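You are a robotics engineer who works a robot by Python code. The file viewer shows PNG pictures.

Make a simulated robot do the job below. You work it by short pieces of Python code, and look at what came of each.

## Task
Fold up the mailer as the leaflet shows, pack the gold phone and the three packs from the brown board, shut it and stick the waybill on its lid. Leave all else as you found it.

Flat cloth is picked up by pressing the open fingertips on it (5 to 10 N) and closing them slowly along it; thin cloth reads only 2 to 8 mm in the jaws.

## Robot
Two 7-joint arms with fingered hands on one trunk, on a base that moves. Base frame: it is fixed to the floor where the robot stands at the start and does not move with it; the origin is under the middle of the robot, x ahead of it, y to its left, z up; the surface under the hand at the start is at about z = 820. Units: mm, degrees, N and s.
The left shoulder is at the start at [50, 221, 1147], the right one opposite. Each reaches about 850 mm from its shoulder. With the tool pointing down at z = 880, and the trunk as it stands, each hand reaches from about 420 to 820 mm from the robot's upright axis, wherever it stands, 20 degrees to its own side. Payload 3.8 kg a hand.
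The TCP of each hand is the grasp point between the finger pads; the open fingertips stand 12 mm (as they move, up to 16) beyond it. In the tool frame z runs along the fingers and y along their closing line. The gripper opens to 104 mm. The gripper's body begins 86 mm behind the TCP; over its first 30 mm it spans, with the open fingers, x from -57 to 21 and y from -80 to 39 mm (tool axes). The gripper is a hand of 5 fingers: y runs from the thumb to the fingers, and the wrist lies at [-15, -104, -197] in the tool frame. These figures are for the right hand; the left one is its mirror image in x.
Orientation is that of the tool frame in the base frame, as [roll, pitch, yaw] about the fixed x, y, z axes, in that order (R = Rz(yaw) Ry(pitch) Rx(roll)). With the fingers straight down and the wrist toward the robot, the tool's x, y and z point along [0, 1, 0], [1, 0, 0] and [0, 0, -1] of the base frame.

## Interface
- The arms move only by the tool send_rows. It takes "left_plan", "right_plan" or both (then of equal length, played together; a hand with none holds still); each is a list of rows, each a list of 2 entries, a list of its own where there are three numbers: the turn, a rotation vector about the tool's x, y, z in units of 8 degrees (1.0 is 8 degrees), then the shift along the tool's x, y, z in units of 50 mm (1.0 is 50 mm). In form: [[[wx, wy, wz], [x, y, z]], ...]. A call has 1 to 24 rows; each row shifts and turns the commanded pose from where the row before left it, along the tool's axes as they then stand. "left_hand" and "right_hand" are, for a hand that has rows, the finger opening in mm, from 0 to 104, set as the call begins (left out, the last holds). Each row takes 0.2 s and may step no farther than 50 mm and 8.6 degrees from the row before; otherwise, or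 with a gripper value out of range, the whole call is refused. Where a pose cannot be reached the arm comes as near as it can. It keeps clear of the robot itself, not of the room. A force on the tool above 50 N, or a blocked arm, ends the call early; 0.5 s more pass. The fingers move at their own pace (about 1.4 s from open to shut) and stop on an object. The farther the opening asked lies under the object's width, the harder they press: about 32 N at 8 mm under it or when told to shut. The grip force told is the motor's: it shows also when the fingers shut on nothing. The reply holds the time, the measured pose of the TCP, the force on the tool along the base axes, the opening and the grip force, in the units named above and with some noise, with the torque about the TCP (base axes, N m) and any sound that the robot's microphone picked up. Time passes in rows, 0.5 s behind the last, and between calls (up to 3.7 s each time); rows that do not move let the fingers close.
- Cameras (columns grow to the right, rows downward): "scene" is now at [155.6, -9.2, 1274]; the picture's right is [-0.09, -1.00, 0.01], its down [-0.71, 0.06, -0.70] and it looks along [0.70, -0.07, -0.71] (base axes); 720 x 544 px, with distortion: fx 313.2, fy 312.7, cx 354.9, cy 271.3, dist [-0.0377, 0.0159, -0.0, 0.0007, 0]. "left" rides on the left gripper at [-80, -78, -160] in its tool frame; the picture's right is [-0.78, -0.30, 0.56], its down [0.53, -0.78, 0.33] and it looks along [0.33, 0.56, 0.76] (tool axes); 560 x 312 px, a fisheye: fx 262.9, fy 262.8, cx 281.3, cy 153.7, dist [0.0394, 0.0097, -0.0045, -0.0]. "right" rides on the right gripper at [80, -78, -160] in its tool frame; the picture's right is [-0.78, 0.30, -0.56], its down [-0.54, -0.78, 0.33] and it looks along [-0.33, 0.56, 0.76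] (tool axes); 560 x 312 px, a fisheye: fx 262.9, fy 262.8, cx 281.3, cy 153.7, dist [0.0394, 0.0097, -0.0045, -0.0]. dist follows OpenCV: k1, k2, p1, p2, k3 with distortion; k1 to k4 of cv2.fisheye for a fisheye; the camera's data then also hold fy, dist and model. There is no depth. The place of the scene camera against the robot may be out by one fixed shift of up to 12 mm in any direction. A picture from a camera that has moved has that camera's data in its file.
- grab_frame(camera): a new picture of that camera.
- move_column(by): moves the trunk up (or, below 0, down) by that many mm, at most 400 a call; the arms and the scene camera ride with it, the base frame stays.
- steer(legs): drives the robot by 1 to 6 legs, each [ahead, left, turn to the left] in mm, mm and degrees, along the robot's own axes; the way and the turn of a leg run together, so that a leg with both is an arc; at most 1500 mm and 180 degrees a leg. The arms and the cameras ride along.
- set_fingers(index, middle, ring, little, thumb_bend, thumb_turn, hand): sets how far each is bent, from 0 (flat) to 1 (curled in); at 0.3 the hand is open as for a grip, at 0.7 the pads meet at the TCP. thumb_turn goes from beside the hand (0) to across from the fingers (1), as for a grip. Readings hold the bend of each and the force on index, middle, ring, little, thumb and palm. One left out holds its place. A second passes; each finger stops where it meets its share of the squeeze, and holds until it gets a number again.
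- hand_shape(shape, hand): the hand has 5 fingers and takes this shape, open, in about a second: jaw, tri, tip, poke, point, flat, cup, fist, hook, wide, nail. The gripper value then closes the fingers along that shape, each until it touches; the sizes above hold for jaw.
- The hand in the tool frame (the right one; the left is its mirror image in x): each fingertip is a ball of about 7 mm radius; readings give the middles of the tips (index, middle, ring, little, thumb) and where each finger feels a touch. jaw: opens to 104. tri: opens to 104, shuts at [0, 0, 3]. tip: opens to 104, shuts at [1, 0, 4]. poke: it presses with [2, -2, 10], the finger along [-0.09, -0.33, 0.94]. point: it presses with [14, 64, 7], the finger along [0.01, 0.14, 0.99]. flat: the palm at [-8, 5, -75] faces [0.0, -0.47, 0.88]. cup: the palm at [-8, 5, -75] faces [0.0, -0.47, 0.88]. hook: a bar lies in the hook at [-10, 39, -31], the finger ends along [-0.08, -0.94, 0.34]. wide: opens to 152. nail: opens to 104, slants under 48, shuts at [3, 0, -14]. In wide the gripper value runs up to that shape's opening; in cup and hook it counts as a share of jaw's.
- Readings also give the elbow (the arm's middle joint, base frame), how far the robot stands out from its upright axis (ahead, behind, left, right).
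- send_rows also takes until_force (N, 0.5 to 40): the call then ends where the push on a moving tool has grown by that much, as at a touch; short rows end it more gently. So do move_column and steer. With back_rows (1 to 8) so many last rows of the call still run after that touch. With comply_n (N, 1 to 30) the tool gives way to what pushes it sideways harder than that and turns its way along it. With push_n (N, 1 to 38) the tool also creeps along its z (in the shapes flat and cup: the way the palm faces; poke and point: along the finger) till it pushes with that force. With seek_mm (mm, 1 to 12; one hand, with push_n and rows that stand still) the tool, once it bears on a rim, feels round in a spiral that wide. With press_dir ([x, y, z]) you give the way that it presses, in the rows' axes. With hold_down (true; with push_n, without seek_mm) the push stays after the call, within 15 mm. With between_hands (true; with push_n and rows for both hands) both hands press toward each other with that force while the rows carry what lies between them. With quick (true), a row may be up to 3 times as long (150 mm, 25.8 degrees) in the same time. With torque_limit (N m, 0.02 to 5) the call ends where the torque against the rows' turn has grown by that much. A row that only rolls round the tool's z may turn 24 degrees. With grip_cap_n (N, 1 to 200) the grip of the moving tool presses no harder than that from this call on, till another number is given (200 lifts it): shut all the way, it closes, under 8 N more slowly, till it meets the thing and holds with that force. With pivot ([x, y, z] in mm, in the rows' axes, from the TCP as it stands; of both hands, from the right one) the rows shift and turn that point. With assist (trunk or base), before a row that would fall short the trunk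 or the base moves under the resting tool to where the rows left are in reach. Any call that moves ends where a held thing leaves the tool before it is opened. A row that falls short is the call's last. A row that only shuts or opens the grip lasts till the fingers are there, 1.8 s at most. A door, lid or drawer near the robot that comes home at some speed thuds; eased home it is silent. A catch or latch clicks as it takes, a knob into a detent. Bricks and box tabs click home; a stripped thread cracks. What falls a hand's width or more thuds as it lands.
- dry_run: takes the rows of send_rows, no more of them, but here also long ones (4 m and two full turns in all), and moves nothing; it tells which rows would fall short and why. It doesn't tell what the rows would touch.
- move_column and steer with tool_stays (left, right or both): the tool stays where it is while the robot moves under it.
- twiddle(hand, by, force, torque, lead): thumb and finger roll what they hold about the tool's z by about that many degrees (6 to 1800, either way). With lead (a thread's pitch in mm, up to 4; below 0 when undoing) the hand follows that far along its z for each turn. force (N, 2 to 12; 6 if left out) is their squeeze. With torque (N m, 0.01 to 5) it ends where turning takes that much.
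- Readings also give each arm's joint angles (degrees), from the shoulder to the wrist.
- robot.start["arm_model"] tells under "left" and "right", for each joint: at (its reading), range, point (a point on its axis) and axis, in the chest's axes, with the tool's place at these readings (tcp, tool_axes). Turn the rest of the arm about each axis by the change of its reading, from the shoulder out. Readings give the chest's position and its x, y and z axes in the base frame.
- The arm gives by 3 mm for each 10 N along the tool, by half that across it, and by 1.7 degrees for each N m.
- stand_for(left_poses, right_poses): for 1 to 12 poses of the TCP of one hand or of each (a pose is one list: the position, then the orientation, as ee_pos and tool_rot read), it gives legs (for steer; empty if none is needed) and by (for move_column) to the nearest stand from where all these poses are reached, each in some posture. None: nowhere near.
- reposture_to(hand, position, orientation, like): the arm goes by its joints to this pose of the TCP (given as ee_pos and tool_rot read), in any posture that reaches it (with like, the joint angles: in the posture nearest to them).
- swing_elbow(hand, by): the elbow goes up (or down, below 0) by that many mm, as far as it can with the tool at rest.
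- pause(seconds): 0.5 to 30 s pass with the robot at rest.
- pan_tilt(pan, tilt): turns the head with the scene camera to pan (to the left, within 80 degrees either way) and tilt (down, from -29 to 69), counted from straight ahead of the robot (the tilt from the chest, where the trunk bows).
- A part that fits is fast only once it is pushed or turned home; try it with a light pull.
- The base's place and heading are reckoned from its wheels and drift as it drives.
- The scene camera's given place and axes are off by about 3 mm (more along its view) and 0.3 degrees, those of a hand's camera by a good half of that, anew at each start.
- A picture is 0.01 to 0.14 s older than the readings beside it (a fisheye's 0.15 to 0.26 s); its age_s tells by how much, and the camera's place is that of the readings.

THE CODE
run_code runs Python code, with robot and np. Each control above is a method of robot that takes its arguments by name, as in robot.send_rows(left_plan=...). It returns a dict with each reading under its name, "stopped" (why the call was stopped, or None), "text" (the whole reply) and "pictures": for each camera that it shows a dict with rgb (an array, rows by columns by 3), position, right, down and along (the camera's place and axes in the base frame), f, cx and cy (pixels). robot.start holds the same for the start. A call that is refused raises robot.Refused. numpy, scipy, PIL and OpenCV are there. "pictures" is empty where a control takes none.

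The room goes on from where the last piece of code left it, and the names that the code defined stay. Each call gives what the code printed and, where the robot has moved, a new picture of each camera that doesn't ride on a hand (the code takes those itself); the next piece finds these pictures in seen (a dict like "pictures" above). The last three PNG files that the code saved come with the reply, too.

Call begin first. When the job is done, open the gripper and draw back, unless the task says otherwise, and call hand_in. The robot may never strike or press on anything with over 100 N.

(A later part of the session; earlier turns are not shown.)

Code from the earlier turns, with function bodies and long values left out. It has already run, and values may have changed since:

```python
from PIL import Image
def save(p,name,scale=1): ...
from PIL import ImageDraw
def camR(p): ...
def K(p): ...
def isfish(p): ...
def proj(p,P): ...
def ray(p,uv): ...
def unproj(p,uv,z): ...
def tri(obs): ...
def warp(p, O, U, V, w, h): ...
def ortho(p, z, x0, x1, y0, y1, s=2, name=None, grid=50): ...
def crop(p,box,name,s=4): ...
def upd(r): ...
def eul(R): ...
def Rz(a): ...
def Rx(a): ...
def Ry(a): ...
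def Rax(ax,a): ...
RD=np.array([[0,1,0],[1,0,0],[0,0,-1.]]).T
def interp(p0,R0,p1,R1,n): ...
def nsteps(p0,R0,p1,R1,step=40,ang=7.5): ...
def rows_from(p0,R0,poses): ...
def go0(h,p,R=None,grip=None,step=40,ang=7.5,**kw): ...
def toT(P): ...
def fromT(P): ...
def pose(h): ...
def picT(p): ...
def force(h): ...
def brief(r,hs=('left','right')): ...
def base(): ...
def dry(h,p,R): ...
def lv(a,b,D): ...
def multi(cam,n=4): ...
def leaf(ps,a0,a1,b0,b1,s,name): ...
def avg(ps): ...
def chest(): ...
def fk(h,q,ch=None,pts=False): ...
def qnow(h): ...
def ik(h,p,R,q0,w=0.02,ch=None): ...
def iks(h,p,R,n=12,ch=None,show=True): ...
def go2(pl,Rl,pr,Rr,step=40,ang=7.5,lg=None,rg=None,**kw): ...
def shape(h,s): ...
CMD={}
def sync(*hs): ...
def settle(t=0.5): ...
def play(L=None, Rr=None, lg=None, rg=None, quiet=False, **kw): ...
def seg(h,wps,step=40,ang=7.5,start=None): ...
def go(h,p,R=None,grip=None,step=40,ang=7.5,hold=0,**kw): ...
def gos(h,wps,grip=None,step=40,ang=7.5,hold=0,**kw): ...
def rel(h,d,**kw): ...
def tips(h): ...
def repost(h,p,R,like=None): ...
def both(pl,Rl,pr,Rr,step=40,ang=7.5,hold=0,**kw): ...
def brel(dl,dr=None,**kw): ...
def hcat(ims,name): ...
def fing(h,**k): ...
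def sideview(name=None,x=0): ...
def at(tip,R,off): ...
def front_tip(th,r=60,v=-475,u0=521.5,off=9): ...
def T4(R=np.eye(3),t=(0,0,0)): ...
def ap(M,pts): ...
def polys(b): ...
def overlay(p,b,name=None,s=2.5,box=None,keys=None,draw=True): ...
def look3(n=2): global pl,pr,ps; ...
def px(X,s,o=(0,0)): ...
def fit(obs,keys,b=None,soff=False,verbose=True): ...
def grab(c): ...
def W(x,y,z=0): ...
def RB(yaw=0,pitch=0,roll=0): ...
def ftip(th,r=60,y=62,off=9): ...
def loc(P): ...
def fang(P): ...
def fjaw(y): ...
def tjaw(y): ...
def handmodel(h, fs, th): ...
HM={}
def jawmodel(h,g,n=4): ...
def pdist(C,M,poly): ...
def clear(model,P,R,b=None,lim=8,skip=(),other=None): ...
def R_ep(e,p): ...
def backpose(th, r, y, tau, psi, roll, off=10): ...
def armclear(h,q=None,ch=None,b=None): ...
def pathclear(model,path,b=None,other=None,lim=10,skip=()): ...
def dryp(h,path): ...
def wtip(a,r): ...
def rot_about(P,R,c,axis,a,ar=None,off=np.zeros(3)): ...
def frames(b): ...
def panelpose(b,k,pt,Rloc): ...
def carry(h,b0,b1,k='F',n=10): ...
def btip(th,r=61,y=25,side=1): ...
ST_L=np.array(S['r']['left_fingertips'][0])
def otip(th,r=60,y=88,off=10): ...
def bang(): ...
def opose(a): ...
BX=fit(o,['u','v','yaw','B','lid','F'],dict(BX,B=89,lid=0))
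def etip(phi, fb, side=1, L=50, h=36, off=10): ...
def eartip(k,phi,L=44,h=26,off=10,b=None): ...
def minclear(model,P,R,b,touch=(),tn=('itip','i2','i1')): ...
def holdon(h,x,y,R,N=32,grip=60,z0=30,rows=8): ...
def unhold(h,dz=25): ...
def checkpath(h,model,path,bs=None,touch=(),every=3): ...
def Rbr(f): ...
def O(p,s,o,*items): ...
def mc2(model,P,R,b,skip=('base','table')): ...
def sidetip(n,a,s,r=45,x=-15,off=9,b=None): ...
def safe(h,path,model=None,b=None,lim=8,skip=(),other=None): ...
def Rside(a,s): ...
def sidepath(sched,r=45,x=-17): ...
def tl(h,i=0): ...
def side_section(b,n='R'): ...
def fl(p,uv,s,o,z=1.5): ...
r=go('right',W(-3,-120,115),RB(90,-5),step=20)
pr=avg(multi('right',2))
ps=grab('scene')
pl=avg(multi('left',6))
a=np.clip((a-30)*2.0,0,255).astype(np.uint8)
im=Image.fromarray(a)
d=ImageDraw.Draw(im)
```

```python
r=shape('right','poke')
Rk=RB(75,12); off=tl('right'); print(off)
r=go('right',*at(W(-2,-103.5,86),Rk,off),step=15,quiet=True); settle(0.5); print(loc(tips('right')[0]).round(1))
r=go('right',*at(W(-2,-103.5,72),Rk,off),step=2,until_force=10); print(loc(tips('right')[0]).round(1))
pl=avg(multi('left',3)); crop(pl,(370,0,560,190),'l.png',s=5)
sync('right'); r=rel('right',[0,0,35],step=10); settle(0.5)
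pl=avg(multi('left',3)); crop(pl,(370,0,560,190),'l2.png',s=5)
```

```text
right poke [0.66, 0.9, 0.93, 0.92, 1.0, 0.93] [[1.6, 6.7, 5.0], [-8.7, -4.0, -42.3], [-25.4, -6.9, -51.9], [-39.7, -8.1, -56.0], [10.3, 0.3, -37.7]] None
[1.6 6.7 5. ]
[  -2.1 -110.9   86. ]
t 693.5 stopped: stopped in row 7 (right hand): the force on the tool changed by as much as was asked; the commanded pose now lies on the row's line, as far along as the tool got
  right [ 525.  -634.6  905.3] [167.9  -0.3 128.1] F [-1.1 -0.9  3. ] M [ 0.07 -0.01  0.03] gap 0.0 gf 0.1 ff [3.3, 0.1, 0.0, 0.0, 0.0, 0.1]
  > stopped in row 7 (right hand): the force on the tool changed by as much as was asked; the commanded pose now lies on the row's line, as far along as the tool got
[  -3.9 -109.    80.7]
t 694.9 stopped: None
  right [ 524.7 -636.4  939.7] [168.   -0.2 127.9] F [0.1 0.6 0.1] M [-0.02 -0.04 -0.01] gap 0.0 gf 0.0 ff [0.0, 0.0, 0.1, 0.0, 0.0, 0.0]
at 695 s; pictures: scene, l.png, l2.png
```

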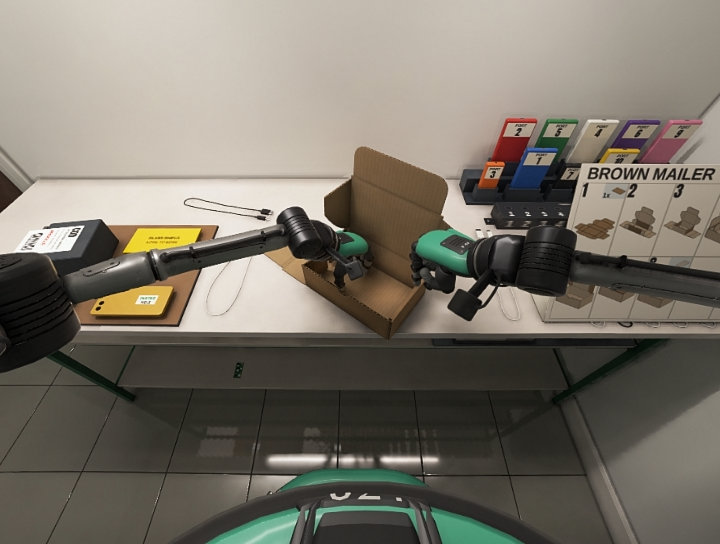

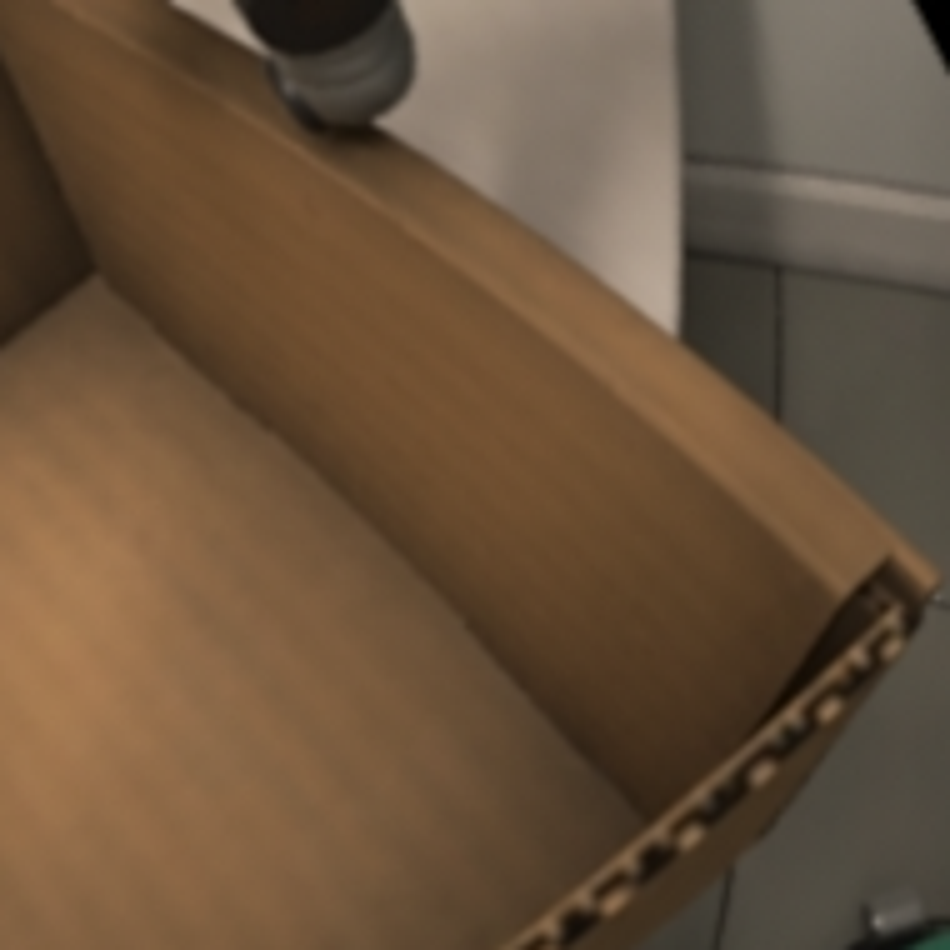

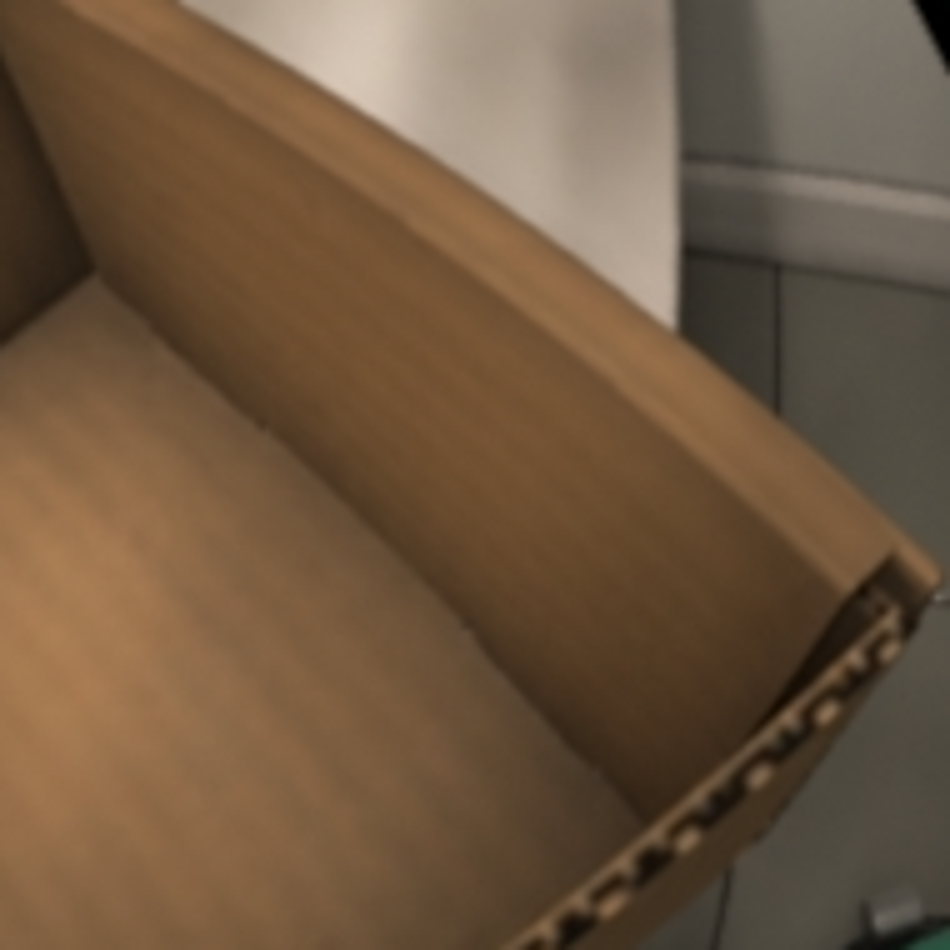

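```python
off=tl('right'); print(off); PK_R=off.copy()
r=go('right',*at(W(-2,-102,87),Rk,off),step=15,quiet=True); settle(0.5); print(loc(tips('right')[0]).round(1))
r=go('right',*at(W(-2,-102,72),Rk,off),step=1.5,until_force=14); print(loc(tips('right')[0]).round(1))
pl=avg(multi('left',3)); crop(pl,(370,0,560,190),'l.png',s=5)
sync('right'); r=rel('right',[0,0,35],step=10); r=settle(0.5)
pl=avg(multi('left',3)); crop(pl,(370,0,560,190),'l2.png',s=5)
```

```text
[2.1 0.  3.6]
[   0.5 -102.7   85.8]
t 699.1 stopped: None
  right [ 532.3 -630.   902. ] [167.7   0.3 128.1] F [ 0.5 -1.   9.7] M [-0.03  0.01 -0.01] gap 0.0 gf 0.1 ff [9.0, 0.1, 0.1, 0.0, 0.0, 0.1]
[  -1.6 -102.3   76.3]
t 700.5 stopped: None
  right [ 532.5 -630.6  931.6] [168.1   0.2 128.1] F [-0.9 -1.3  0.6] M [-0.01 -0.01  0.  ] gap 0.0 gf 0.1 ff [0.0, 0.0, 0.1, 0.1, 0.0, 0.0]
at 701 s; pictures: scene, l.png, l2.png
```

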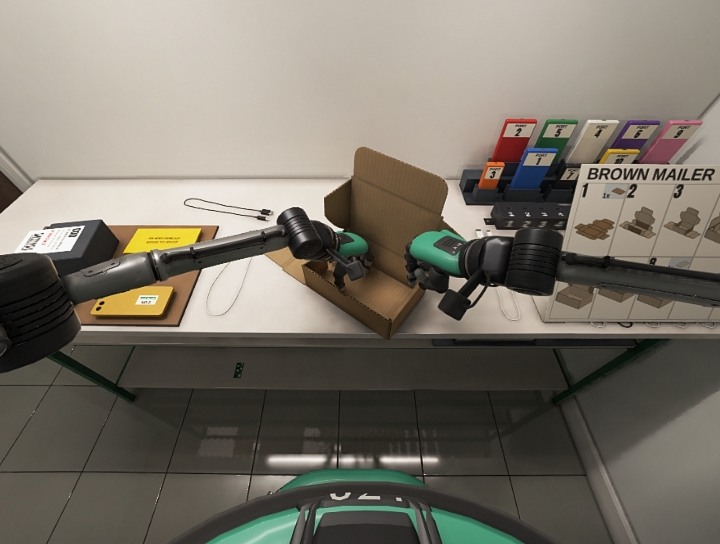

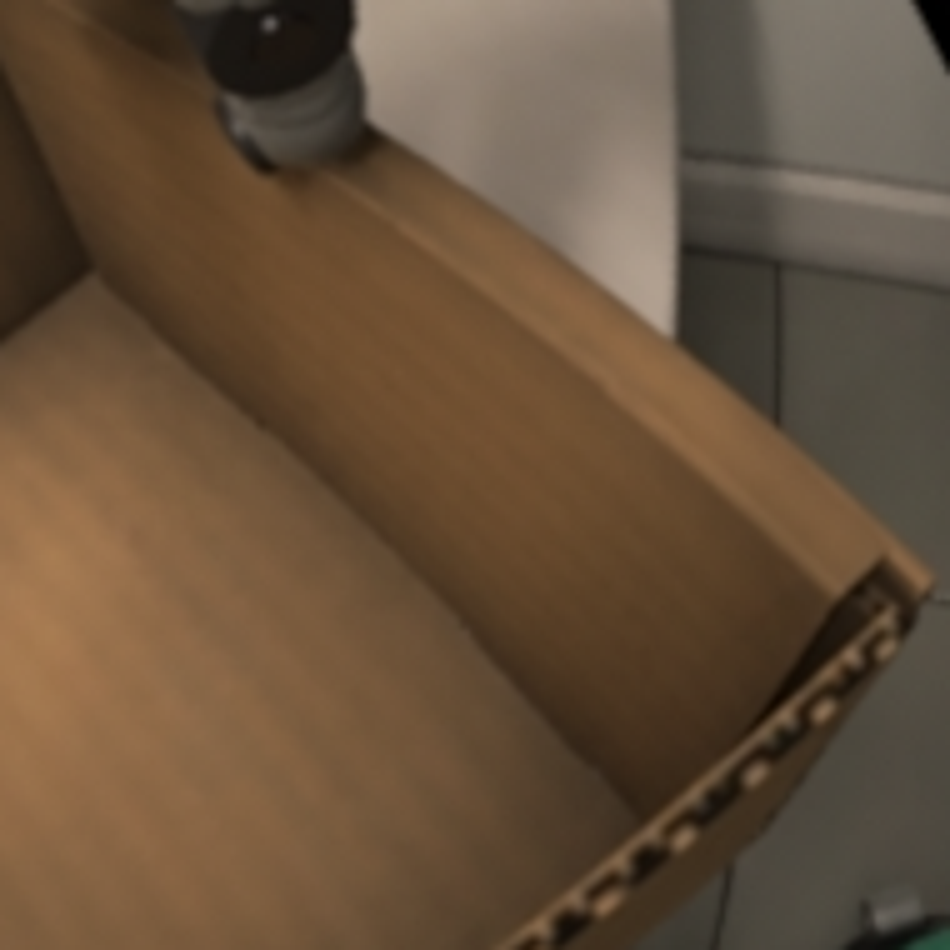

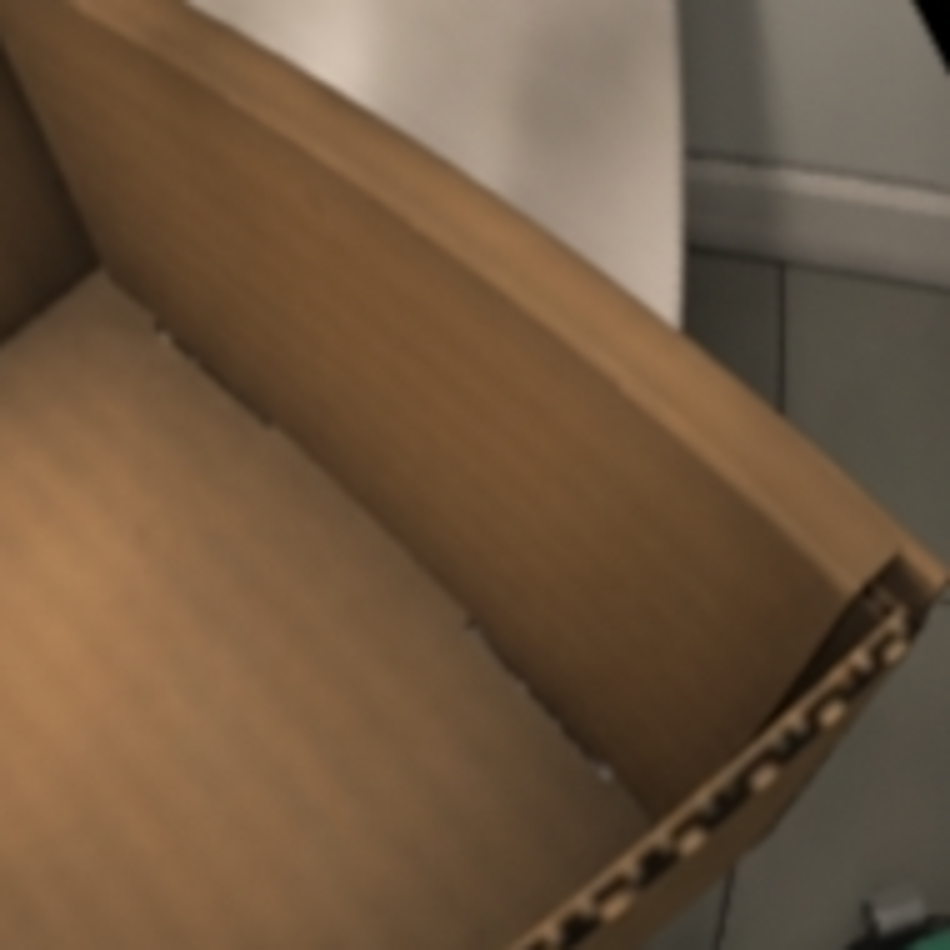

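```python
BX.update(F=86.5)
go('right',W(-20,-190,140),RB(70,0),quiet=True)
sync('left'); rel('left',[0,0,20],step=8,quiet=True); settle(0.5); sync('left')
r=go('left',W(-10,34,110),RB(-5),step=25,quiet=True)
r=go('left',W(-130,120,150),RB(10),step=30,quiet=True)
shape('right','jaw'); shape('left','point'); fing('left',index=0)
res=[]
m=jawmodel('right',50)
for yaw in(30,45,60,75,90):
    for x in(-25,-18,-10,0):
      for y in(-15,-25,-35):
        res.append((min(mc2(m,W(x,y,z),RB(yaw),BX) for z in(11,50,90)),yaw,x,y))
res.sort(key=lambda r:-r[0][0]); print(res[:8])
settle(0.5); ps=grab('scene'); overlay(ps,BX,'a.png',box='auto')
```

```text
right jaw [0.32, 0.32, 0.35, 0.39, 0.33, 0.97] [[3.9, 54.6, 5.0], [-10.9, 56.5, 3.6], [-27.6, 52.1, 2.5], [-42.9, 50.3, -14.6], [0.7, -58.0, 1.7]] None
left point [0.27, 0.97, 0.96, 0.96, 0.98, 0.59] [[-13.5, 64.9, -2.5], [9.2, -8.0, -51.7], [25.8, -11.6, -57.5], [38.4, -9.9, -62.4], [-17.4, 33.4, -25.9]] None
[((32, 'F', 't0'), 90, -18, -15), ((27, 'B', 'l1'), 90, -10, -15), ((25, 'F', 't0'), 90, -25, -15), ((24, 'F', 't0'), 75, -18, -15), ((24, 'F', 't0'), 75, -18, -25), ((22, 'R3', 't0'), 90, -25, -25), ((22, 'R3', 't0'), 90, -18, -25), ((22, 'R3', 't0'), 90, -10, -25)]
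a.png box (235, 120, 496, 365) s 4.082
at 711 s; pictures: scene, a.png
```

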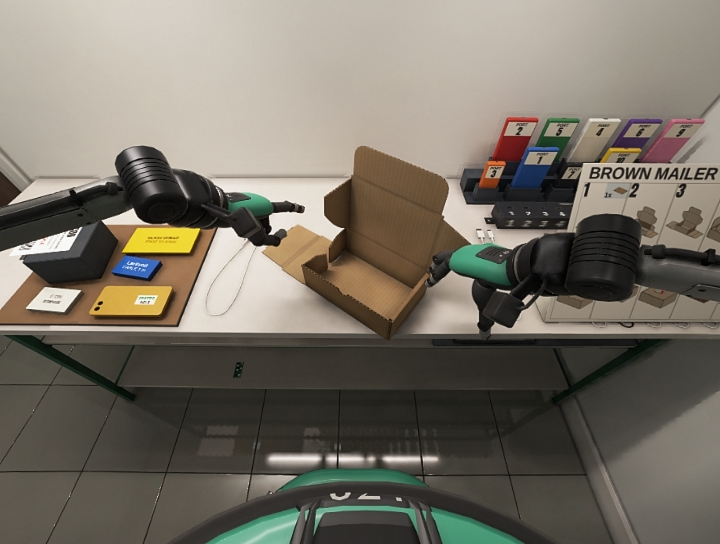

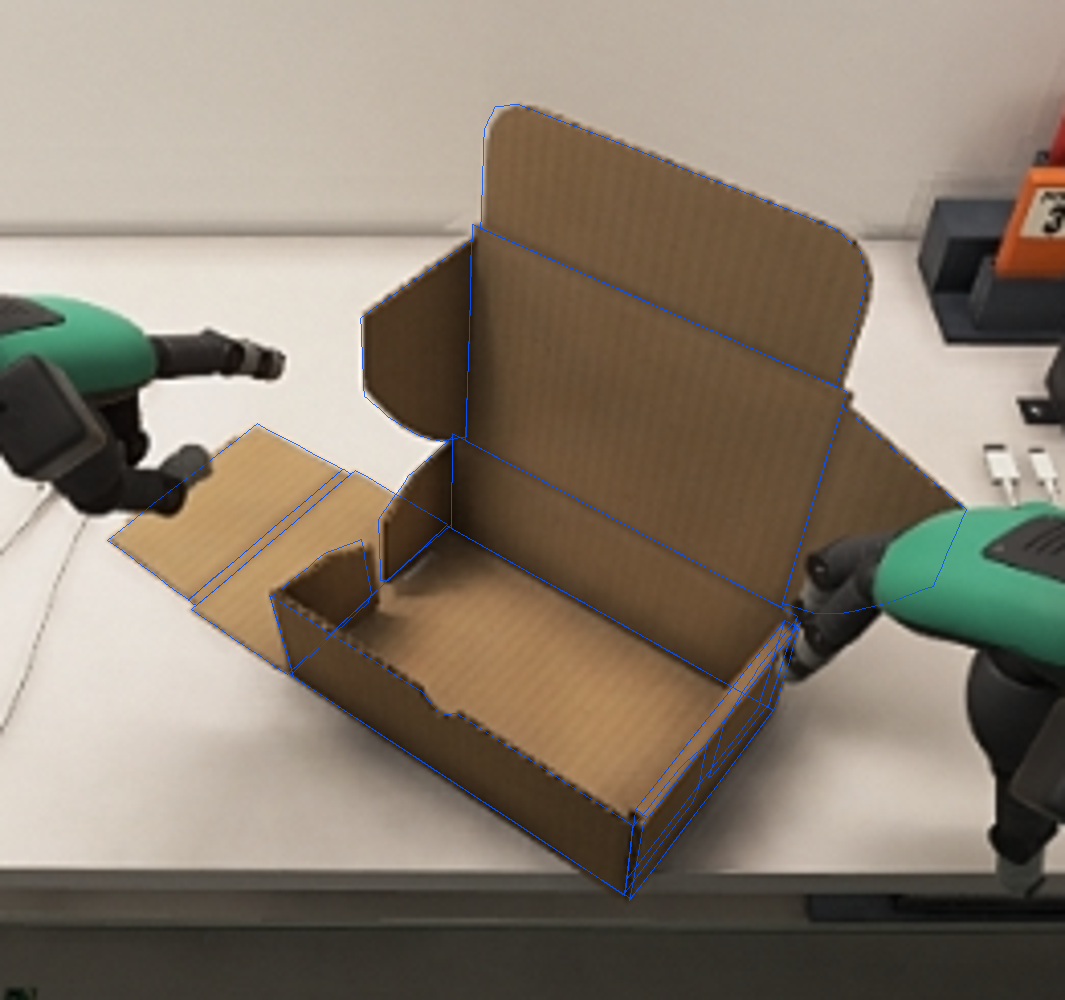

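```python
go('right',W(-16,-33,125),RB(80),grip=50,quiet=True)
print(min(mc2(jawmodel('right',50),W(-16,-33,z),RB(80),BX) for z in(11,50,90)))
r=holdon('right',-16,-33,RB(80),N=28,grip=50)
RH=(jawmodel('right',50),)+pose('right')
def wingtip(n,w,lid,a=66,d=48,off=9,b=None):
    b=dict(b or BX); b['W'+n]=w; b['lid']=lid; sg=1 if n=='L' else -1
    return ap(frames(b)['W'+n],[(a,sg*d,off)])[0],b
Rw=RB(15,8)
sch=[(w,-15*np.clip((50-w)/50,0,1)) for w in np.linspace(72,-25,14)]
st=[at(wingtip('L',w,l)[0],Rw,ST_L) for w,l in sch]; bs=[wingtip('L',w,l)[1] for w,l in sch]
print(loc(wingtip('L',72,0,off=22)[0]))
ap0=[at(W(-25,88,140),Rw,ST_L),at(wingtip('L',72,0,off=24)[0],Rw,ST_L)]
p1=seg('left',ap0,step=20)
checkpath('left',HM['left']['flat1'],p1); checkpath('left',HM['left']['flat1'],st,bs,('WL',))
print(pathclear(HM['left']['flat1'],p1+st,None,other=RH,lim=15))
```

```text
(15, 'R3', 't0')
t 717.1 stopped: None
  right [ 563.6 -561.1  834.2] [-179.7   -0.2  132.8] F [-1.7 -3.3 29. ] M [-0.18  0.31 -0.03] gap 50.5 gf 0.0 ff [5.4, 5.5, 0.0, 0.1, 17.5, 0.0]
[ 22.73  89.21 139.45]
0 [-127.  109.  138.] [57, 62, -66, 121, 50, -58, 36] e 0 m 23 leaf 573 box 251 (42, 'WL', 'itip')
3 [-117.   76.  101.] [40, 56, -59, 124, 29, -58, 46] e 0 m 20 leaf 545 box 224 (40, 'WL', 'itip')
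6 [-70.  75. 101.] [46, 48, -62, 116, 30, -59, 44] e 0 m 28 leaf 507 box 196 (12, 'WL', 'itip')
0 [-65.  89. 100.] [58, 51, -74, 113, 33, -54, 49] e 0 m 31 leaf 512 box 194 (23, 'WL', 'i0')
3 [-59. 107. 100.] [47, 47, -60, 110, 34, -56, 39] e 0 m 34 leaf 518 box 190 (29, 'WL', 'i0')
6 [-39. 121. 102.] [49, 44, -60, 104, 36, -55, 36] e 0 m 40 leaf 512 box 183 (37, 'WL', 'i0')
9 [-14. 130.  99.] [51, 40, -60, 98, 37, -54, 33] e 0 m 46 leaf 499 box 170 (41, 'WL', 'i0')
12 [  5. 131.  92.] [52, 36, -60, 93, 36, -54, 31] e 0 m 51 leaf 485 box 159 (38, 'WL', 'i0')
13 [ 11. 130.  90.] [52, 35, -60, 91, 36, -53, 31] e 0 m 53 leaf 480 box 155 (35, 'WL', 'i0')
{}
at 717 s; pictures: scene
```

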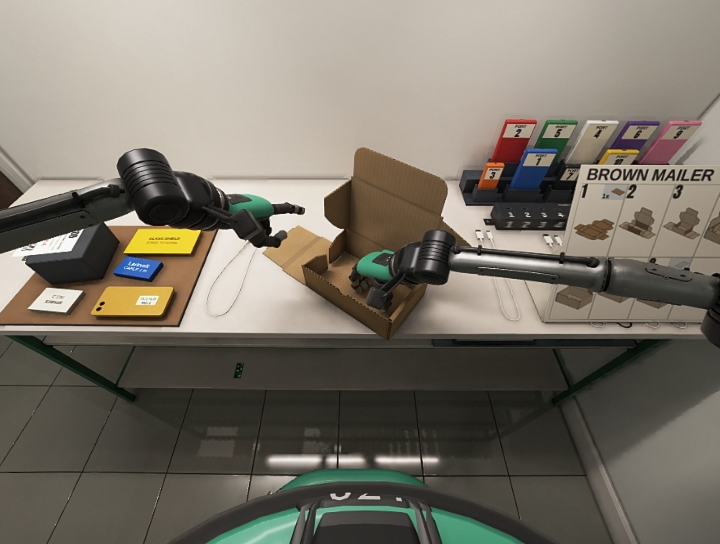

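```python
if safe('left',p1,HM['left']['flat1'],other=RH):
    play(L=p1,quiet=True); settle(0.5)
    r=play(L=seg('left',[st[0]],step=8)+st[1:]+[st[-1]]); settle(0.5); print(loc(tips('left')[0]).round(1),loc(st[-1][0]+Rw@ST_L).round(1))
    ps=grab('scene'); overlay(ps,bs[-1],'a.png',box='auto')
    pl=grab('left'); overlay(pl,bs[-1],'l.png',s=2)
    r=go('left',*at(W(30,140,135),Rw,ST_L),step=10); settle(0.7)
    ps=grab('scene'); overlay(ps,dict(BX,WL=0),'b.png',box='auto')
```

```text
t 723.9 stopped: None
  left [ 680.1 -449.6  914.5] [172.    0.1  67.9] F [-1.3  0.4 -0.4] M [ 0.01 -0.05  0.05] gap 57.7 gf 0.0 ff [0.8, 0.0, 0.0, 0.1, 0.0, 0.1]
[ 93.9 138.2 118.4] [103.5 142.6 129.1]
a.png box (236, 115, 500, 365) s 4.0
l.png box (0, 0, 560, 312) s 2
t 728.8 stopped: None
  left [ 619.3 -406.7  920.7] [171.8   0.1  67.9] F [-0.4 -0.3  0.2] M [-0.    0.01  0.  ] gap 51.2 gf 0.1 ff [0.0, 0.1, 0.0, 0.0, 0.0, 0.1]
b.png box (236, 121, 495, 365) s 4.098
at 730 s; pictures: scene, a.png, l.png, b.png
```

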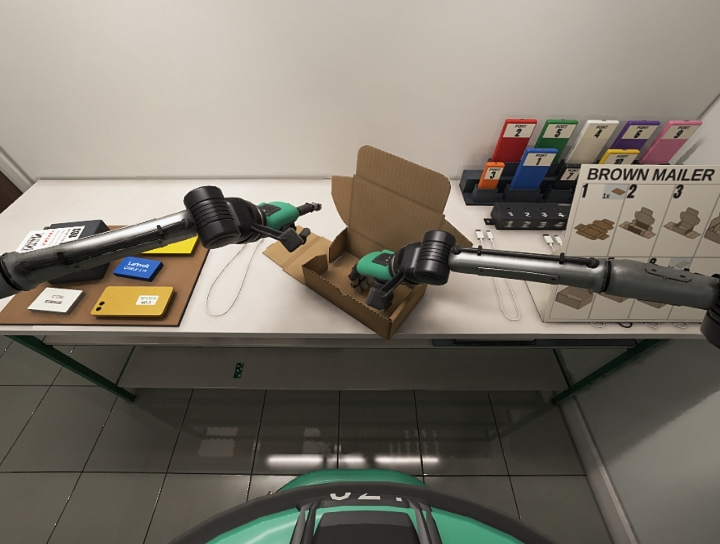

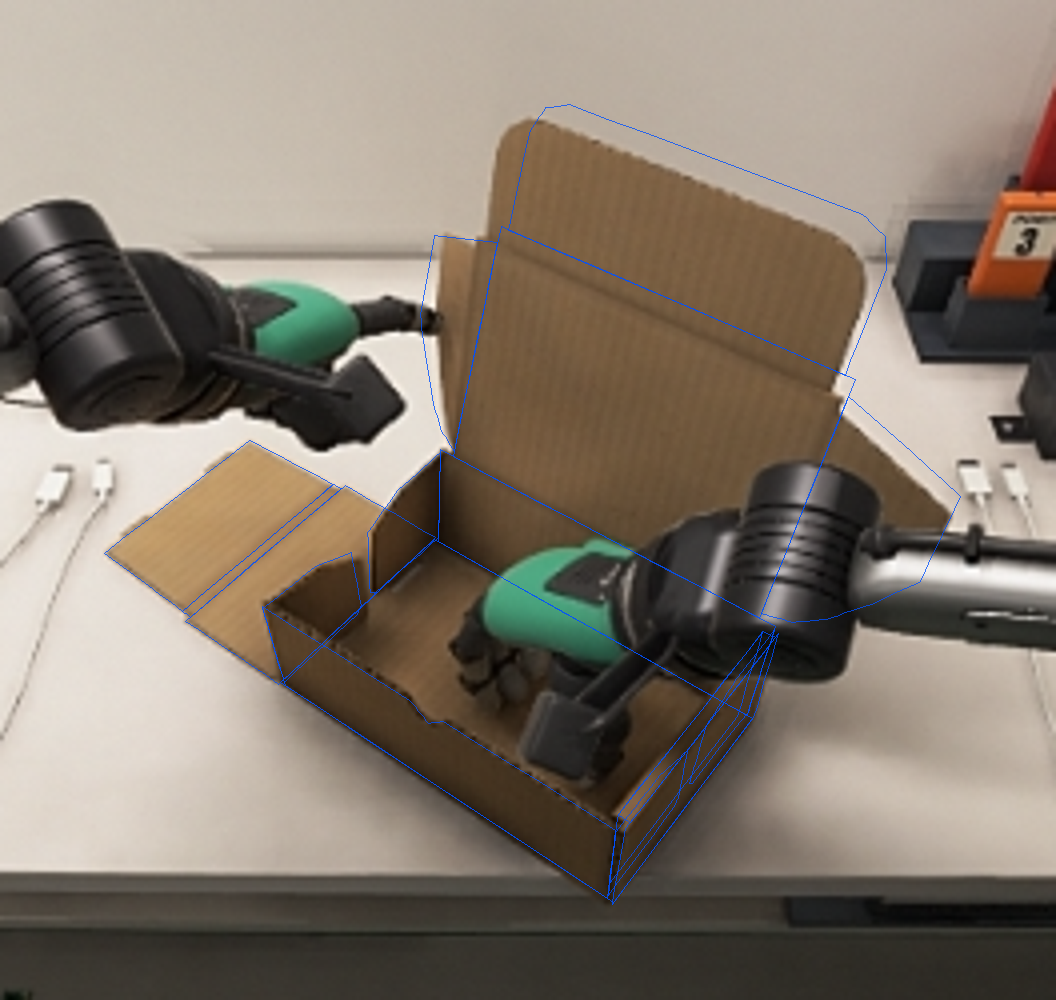

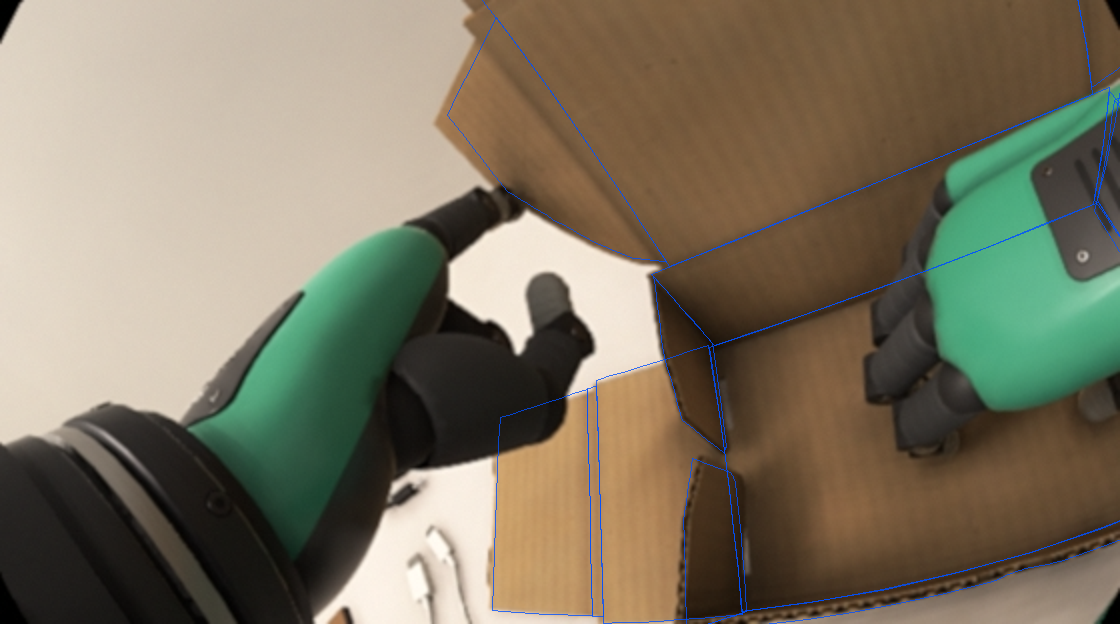

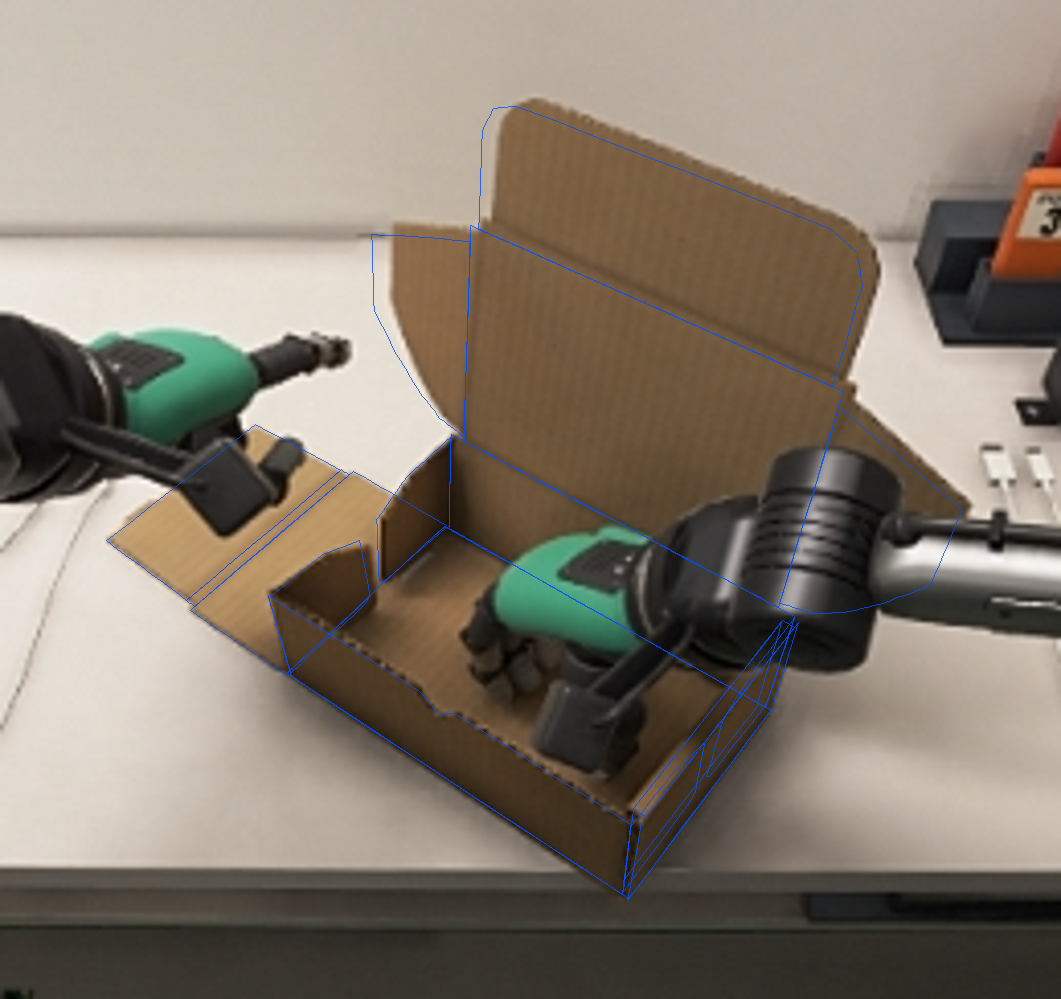

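```python
BX.update(WL=-8,lid=-4,FL=97,BL=93)
sync('right'); rel('right',[0,0,20],step=8,quiet=True); settle(0.5); sync('right')
go('right',W(-20,-36,115),RB(80),step=25,quiet=True)
go('right',[440,-780,965],Rz(25)@RD,quiet=True)
go('left',W(-130,60,160),RB(0),quiet=True)
shape('left','tri'); shape('right','tri')
def pinchF(h,y,hgt=50,cap=10):
    P=ap(frames(BX)['F'],[(-hgt,y,0)])[0]
    p=seg(h,[(P+[0,0,75],RB(0))],step=35)
    if not safe(h,p): return None
    play(**({'L':p,'lg':44} if h=='left' else {'Rr':p,'rg':44}),quiet=True)
    go(h,P,RB(0),step=20,hold=1,quiet=True)
    r=play(**({'L':[CMD[h]]*6,'lg':0} if h=='left' else {'Rr':[CMD[h]]*6,'rg':0}),grip_cap_n=cap)
    return r
b1=dict(BX,u=600,v=-568,yaw=5); b2=dict(BX,u=596,v=-552,yaw=38)
for h,y in(('left',30),('right',-30)):
    q=qnow(h)
    for b in(BX,b1,b2):
        P=ap(frames(b)['F'],[(-50,y,0)])[0]; q,e,m=ik(h,P,Rz(b['yaw'])@RD,q); print(h,b['yaw'],q.round(0),round(e),round(m))
r=pinchF('left',30,cap=12)
pl=grab('left'); overlay(pl,BX,'l.png',s=2)
```

```text
left tri [0.29, 0.36, 0.96, 0.97, 0.19, 0.99] [[-8.7, 62.2, 1.0], [8.1, 51.0, 3.3], [25.3, -7.4, -57.0], [36.1, -8.8, -62.6], [-2.1, -55.7, 2.9]] None
right tri [0.31, 0.3, 0.92, 0.93, 0.33, 0.98] [[9.2, 55.7, 3.6], [-8.6, 58.2, 4.2], [-25.0, -7.6, -49.7], [-37.3, -8.8, -55.7], [0.0, -59.0, 2.5]] None
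left -36.99 [ 50.  43. -70. 109.  41. -56.  28.] 0 35
left 5 [ 47.  22. -73. 108.  12. -91.  78.] 0 24
left 38 [  54.    7.  -80.   92.   16. -110.  110.] 0 5
right -36.99 [  80.   13. -106.   99.   45.  -98.  130.] 0 17
right 5 [ 67.  44. -94. 117.  26. -71.  81.] 0 27
right 38 [ 55.  49. -75. 109.  46. -50.  27.] 0 35
t 744.1 stopped: None
  left [ 555.  -479.9  875.2] [180.    0.1  52.9] F [-0.   0.3  0.2] M [-0.07 -0.02 -0.02] gap 0.6 gf 12.7 ff [6.5, 3.9, 0.1, 0.1, 10.2, 0.0]
l.png box (0, 0, 560, 312) s 2
at 744 s; pictures: scene, l.png
```

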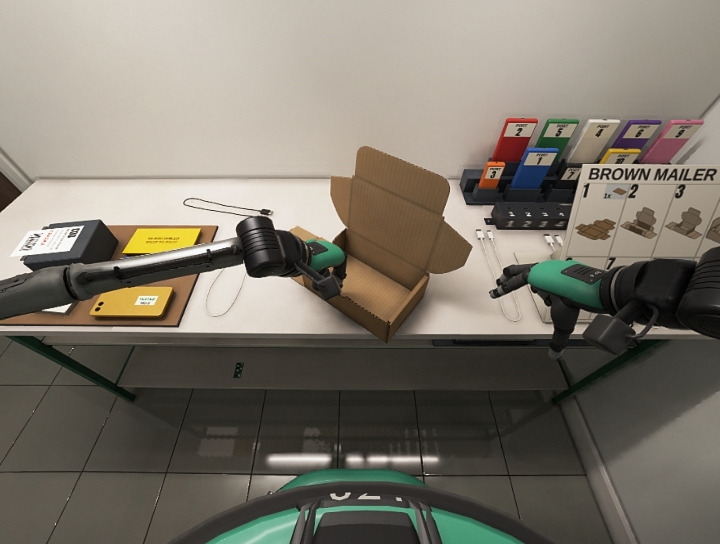

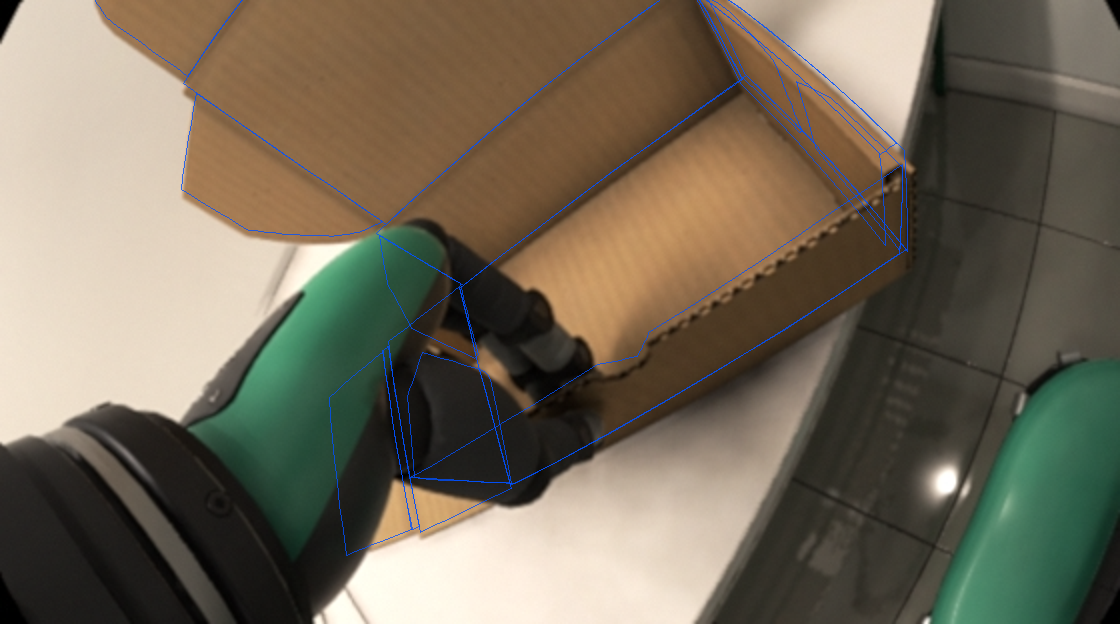

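```python
bm=dict(BX,u=600,v=-568,yaw=-25); b1=dict(BX,u=602,v=-570,yaw=20); b2=dict(BX,u=600,v=-552,yaw=40)
r=play(L=carry('left',BX,bm,n=6),quiet=True)
p=carry('left',bm,b1,n=15); print(dryp('left',p)); r=play(L=p); BX.update(b1)
p=carry('left',b1,b2,n=8); d=dryp('left',p); print(d)
if 'every row' in d: r=play(L=p); BX.update(b2)
settle(0.6)
pl=grab('left'); overlay(pl,BX,'l.png',s=2)
```

```text
every row is in reach
t 749.3 stopped: None
  left [ 525.8 -564.5  875.1] [179.9   0.1 109.9] F [ 0.7 -0.6  1.2] M [ 0.   -0.01 -0.02] gap 0.0 gf 11.9 ff [4.0, 6.1, 0.1, 0.0, 10.2, 0.0]
every row is in reach
t 751.2 stopped: None
  left [ 525.8 -572.5  874.8] [-179.9    0.1  129.8] F [-0.1 -0.7  1. ] M [ 0.01 -0.02 -0.05] gap 0.0 gf 11.6 ff [5.3, 5.5, 0.0, 0.0, 10.9, 0.0]
l.png box (0, 0, 560, 312) s 2
at 752 s; pictures: scene, l.png
```

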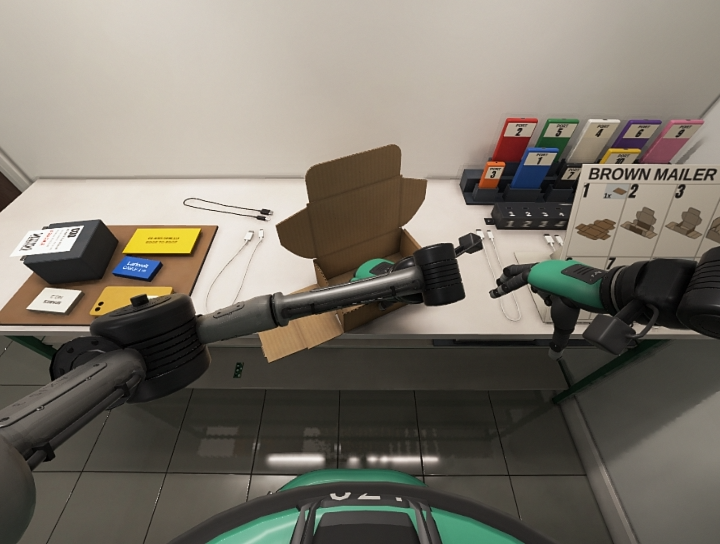

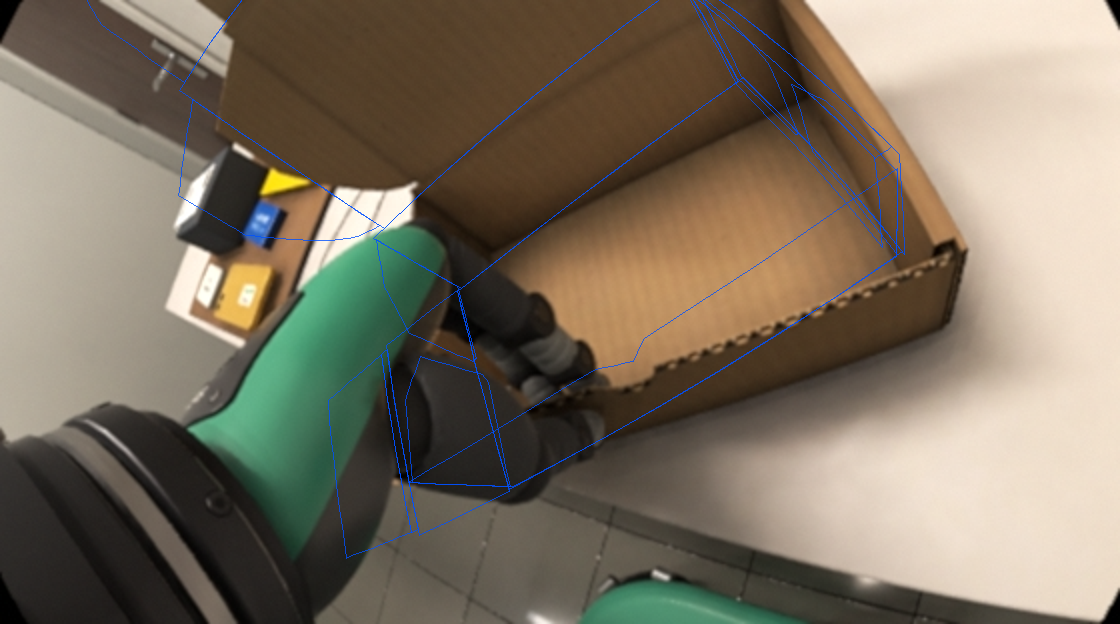

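```python
r=play(L=[CMD['left']]*4,lg=40,quiet=True)
rel('left',[0,0,65],quiet=True)
gos('left',[([470,-480,965],Rz(10)@RD),([430,-310,965],Rz(-25)@RD)],quiet=True); settle(0.6)
b=dict(BX,yaw=24,u=602,v=-572)
pl=avg(multi('left',2)); overlay(pl,b,'l.png',s=2)
ps=avg(multi('scene',2)); overlay(ps,b,'a.png',box=(230,120,470,380),s=4)
```

```text
l.png box (0, 0, 560, 312) s 2
a.png box (230, 120, 470, 380) s 4
at 757 s; pictures: scene, l.png, a.png
```

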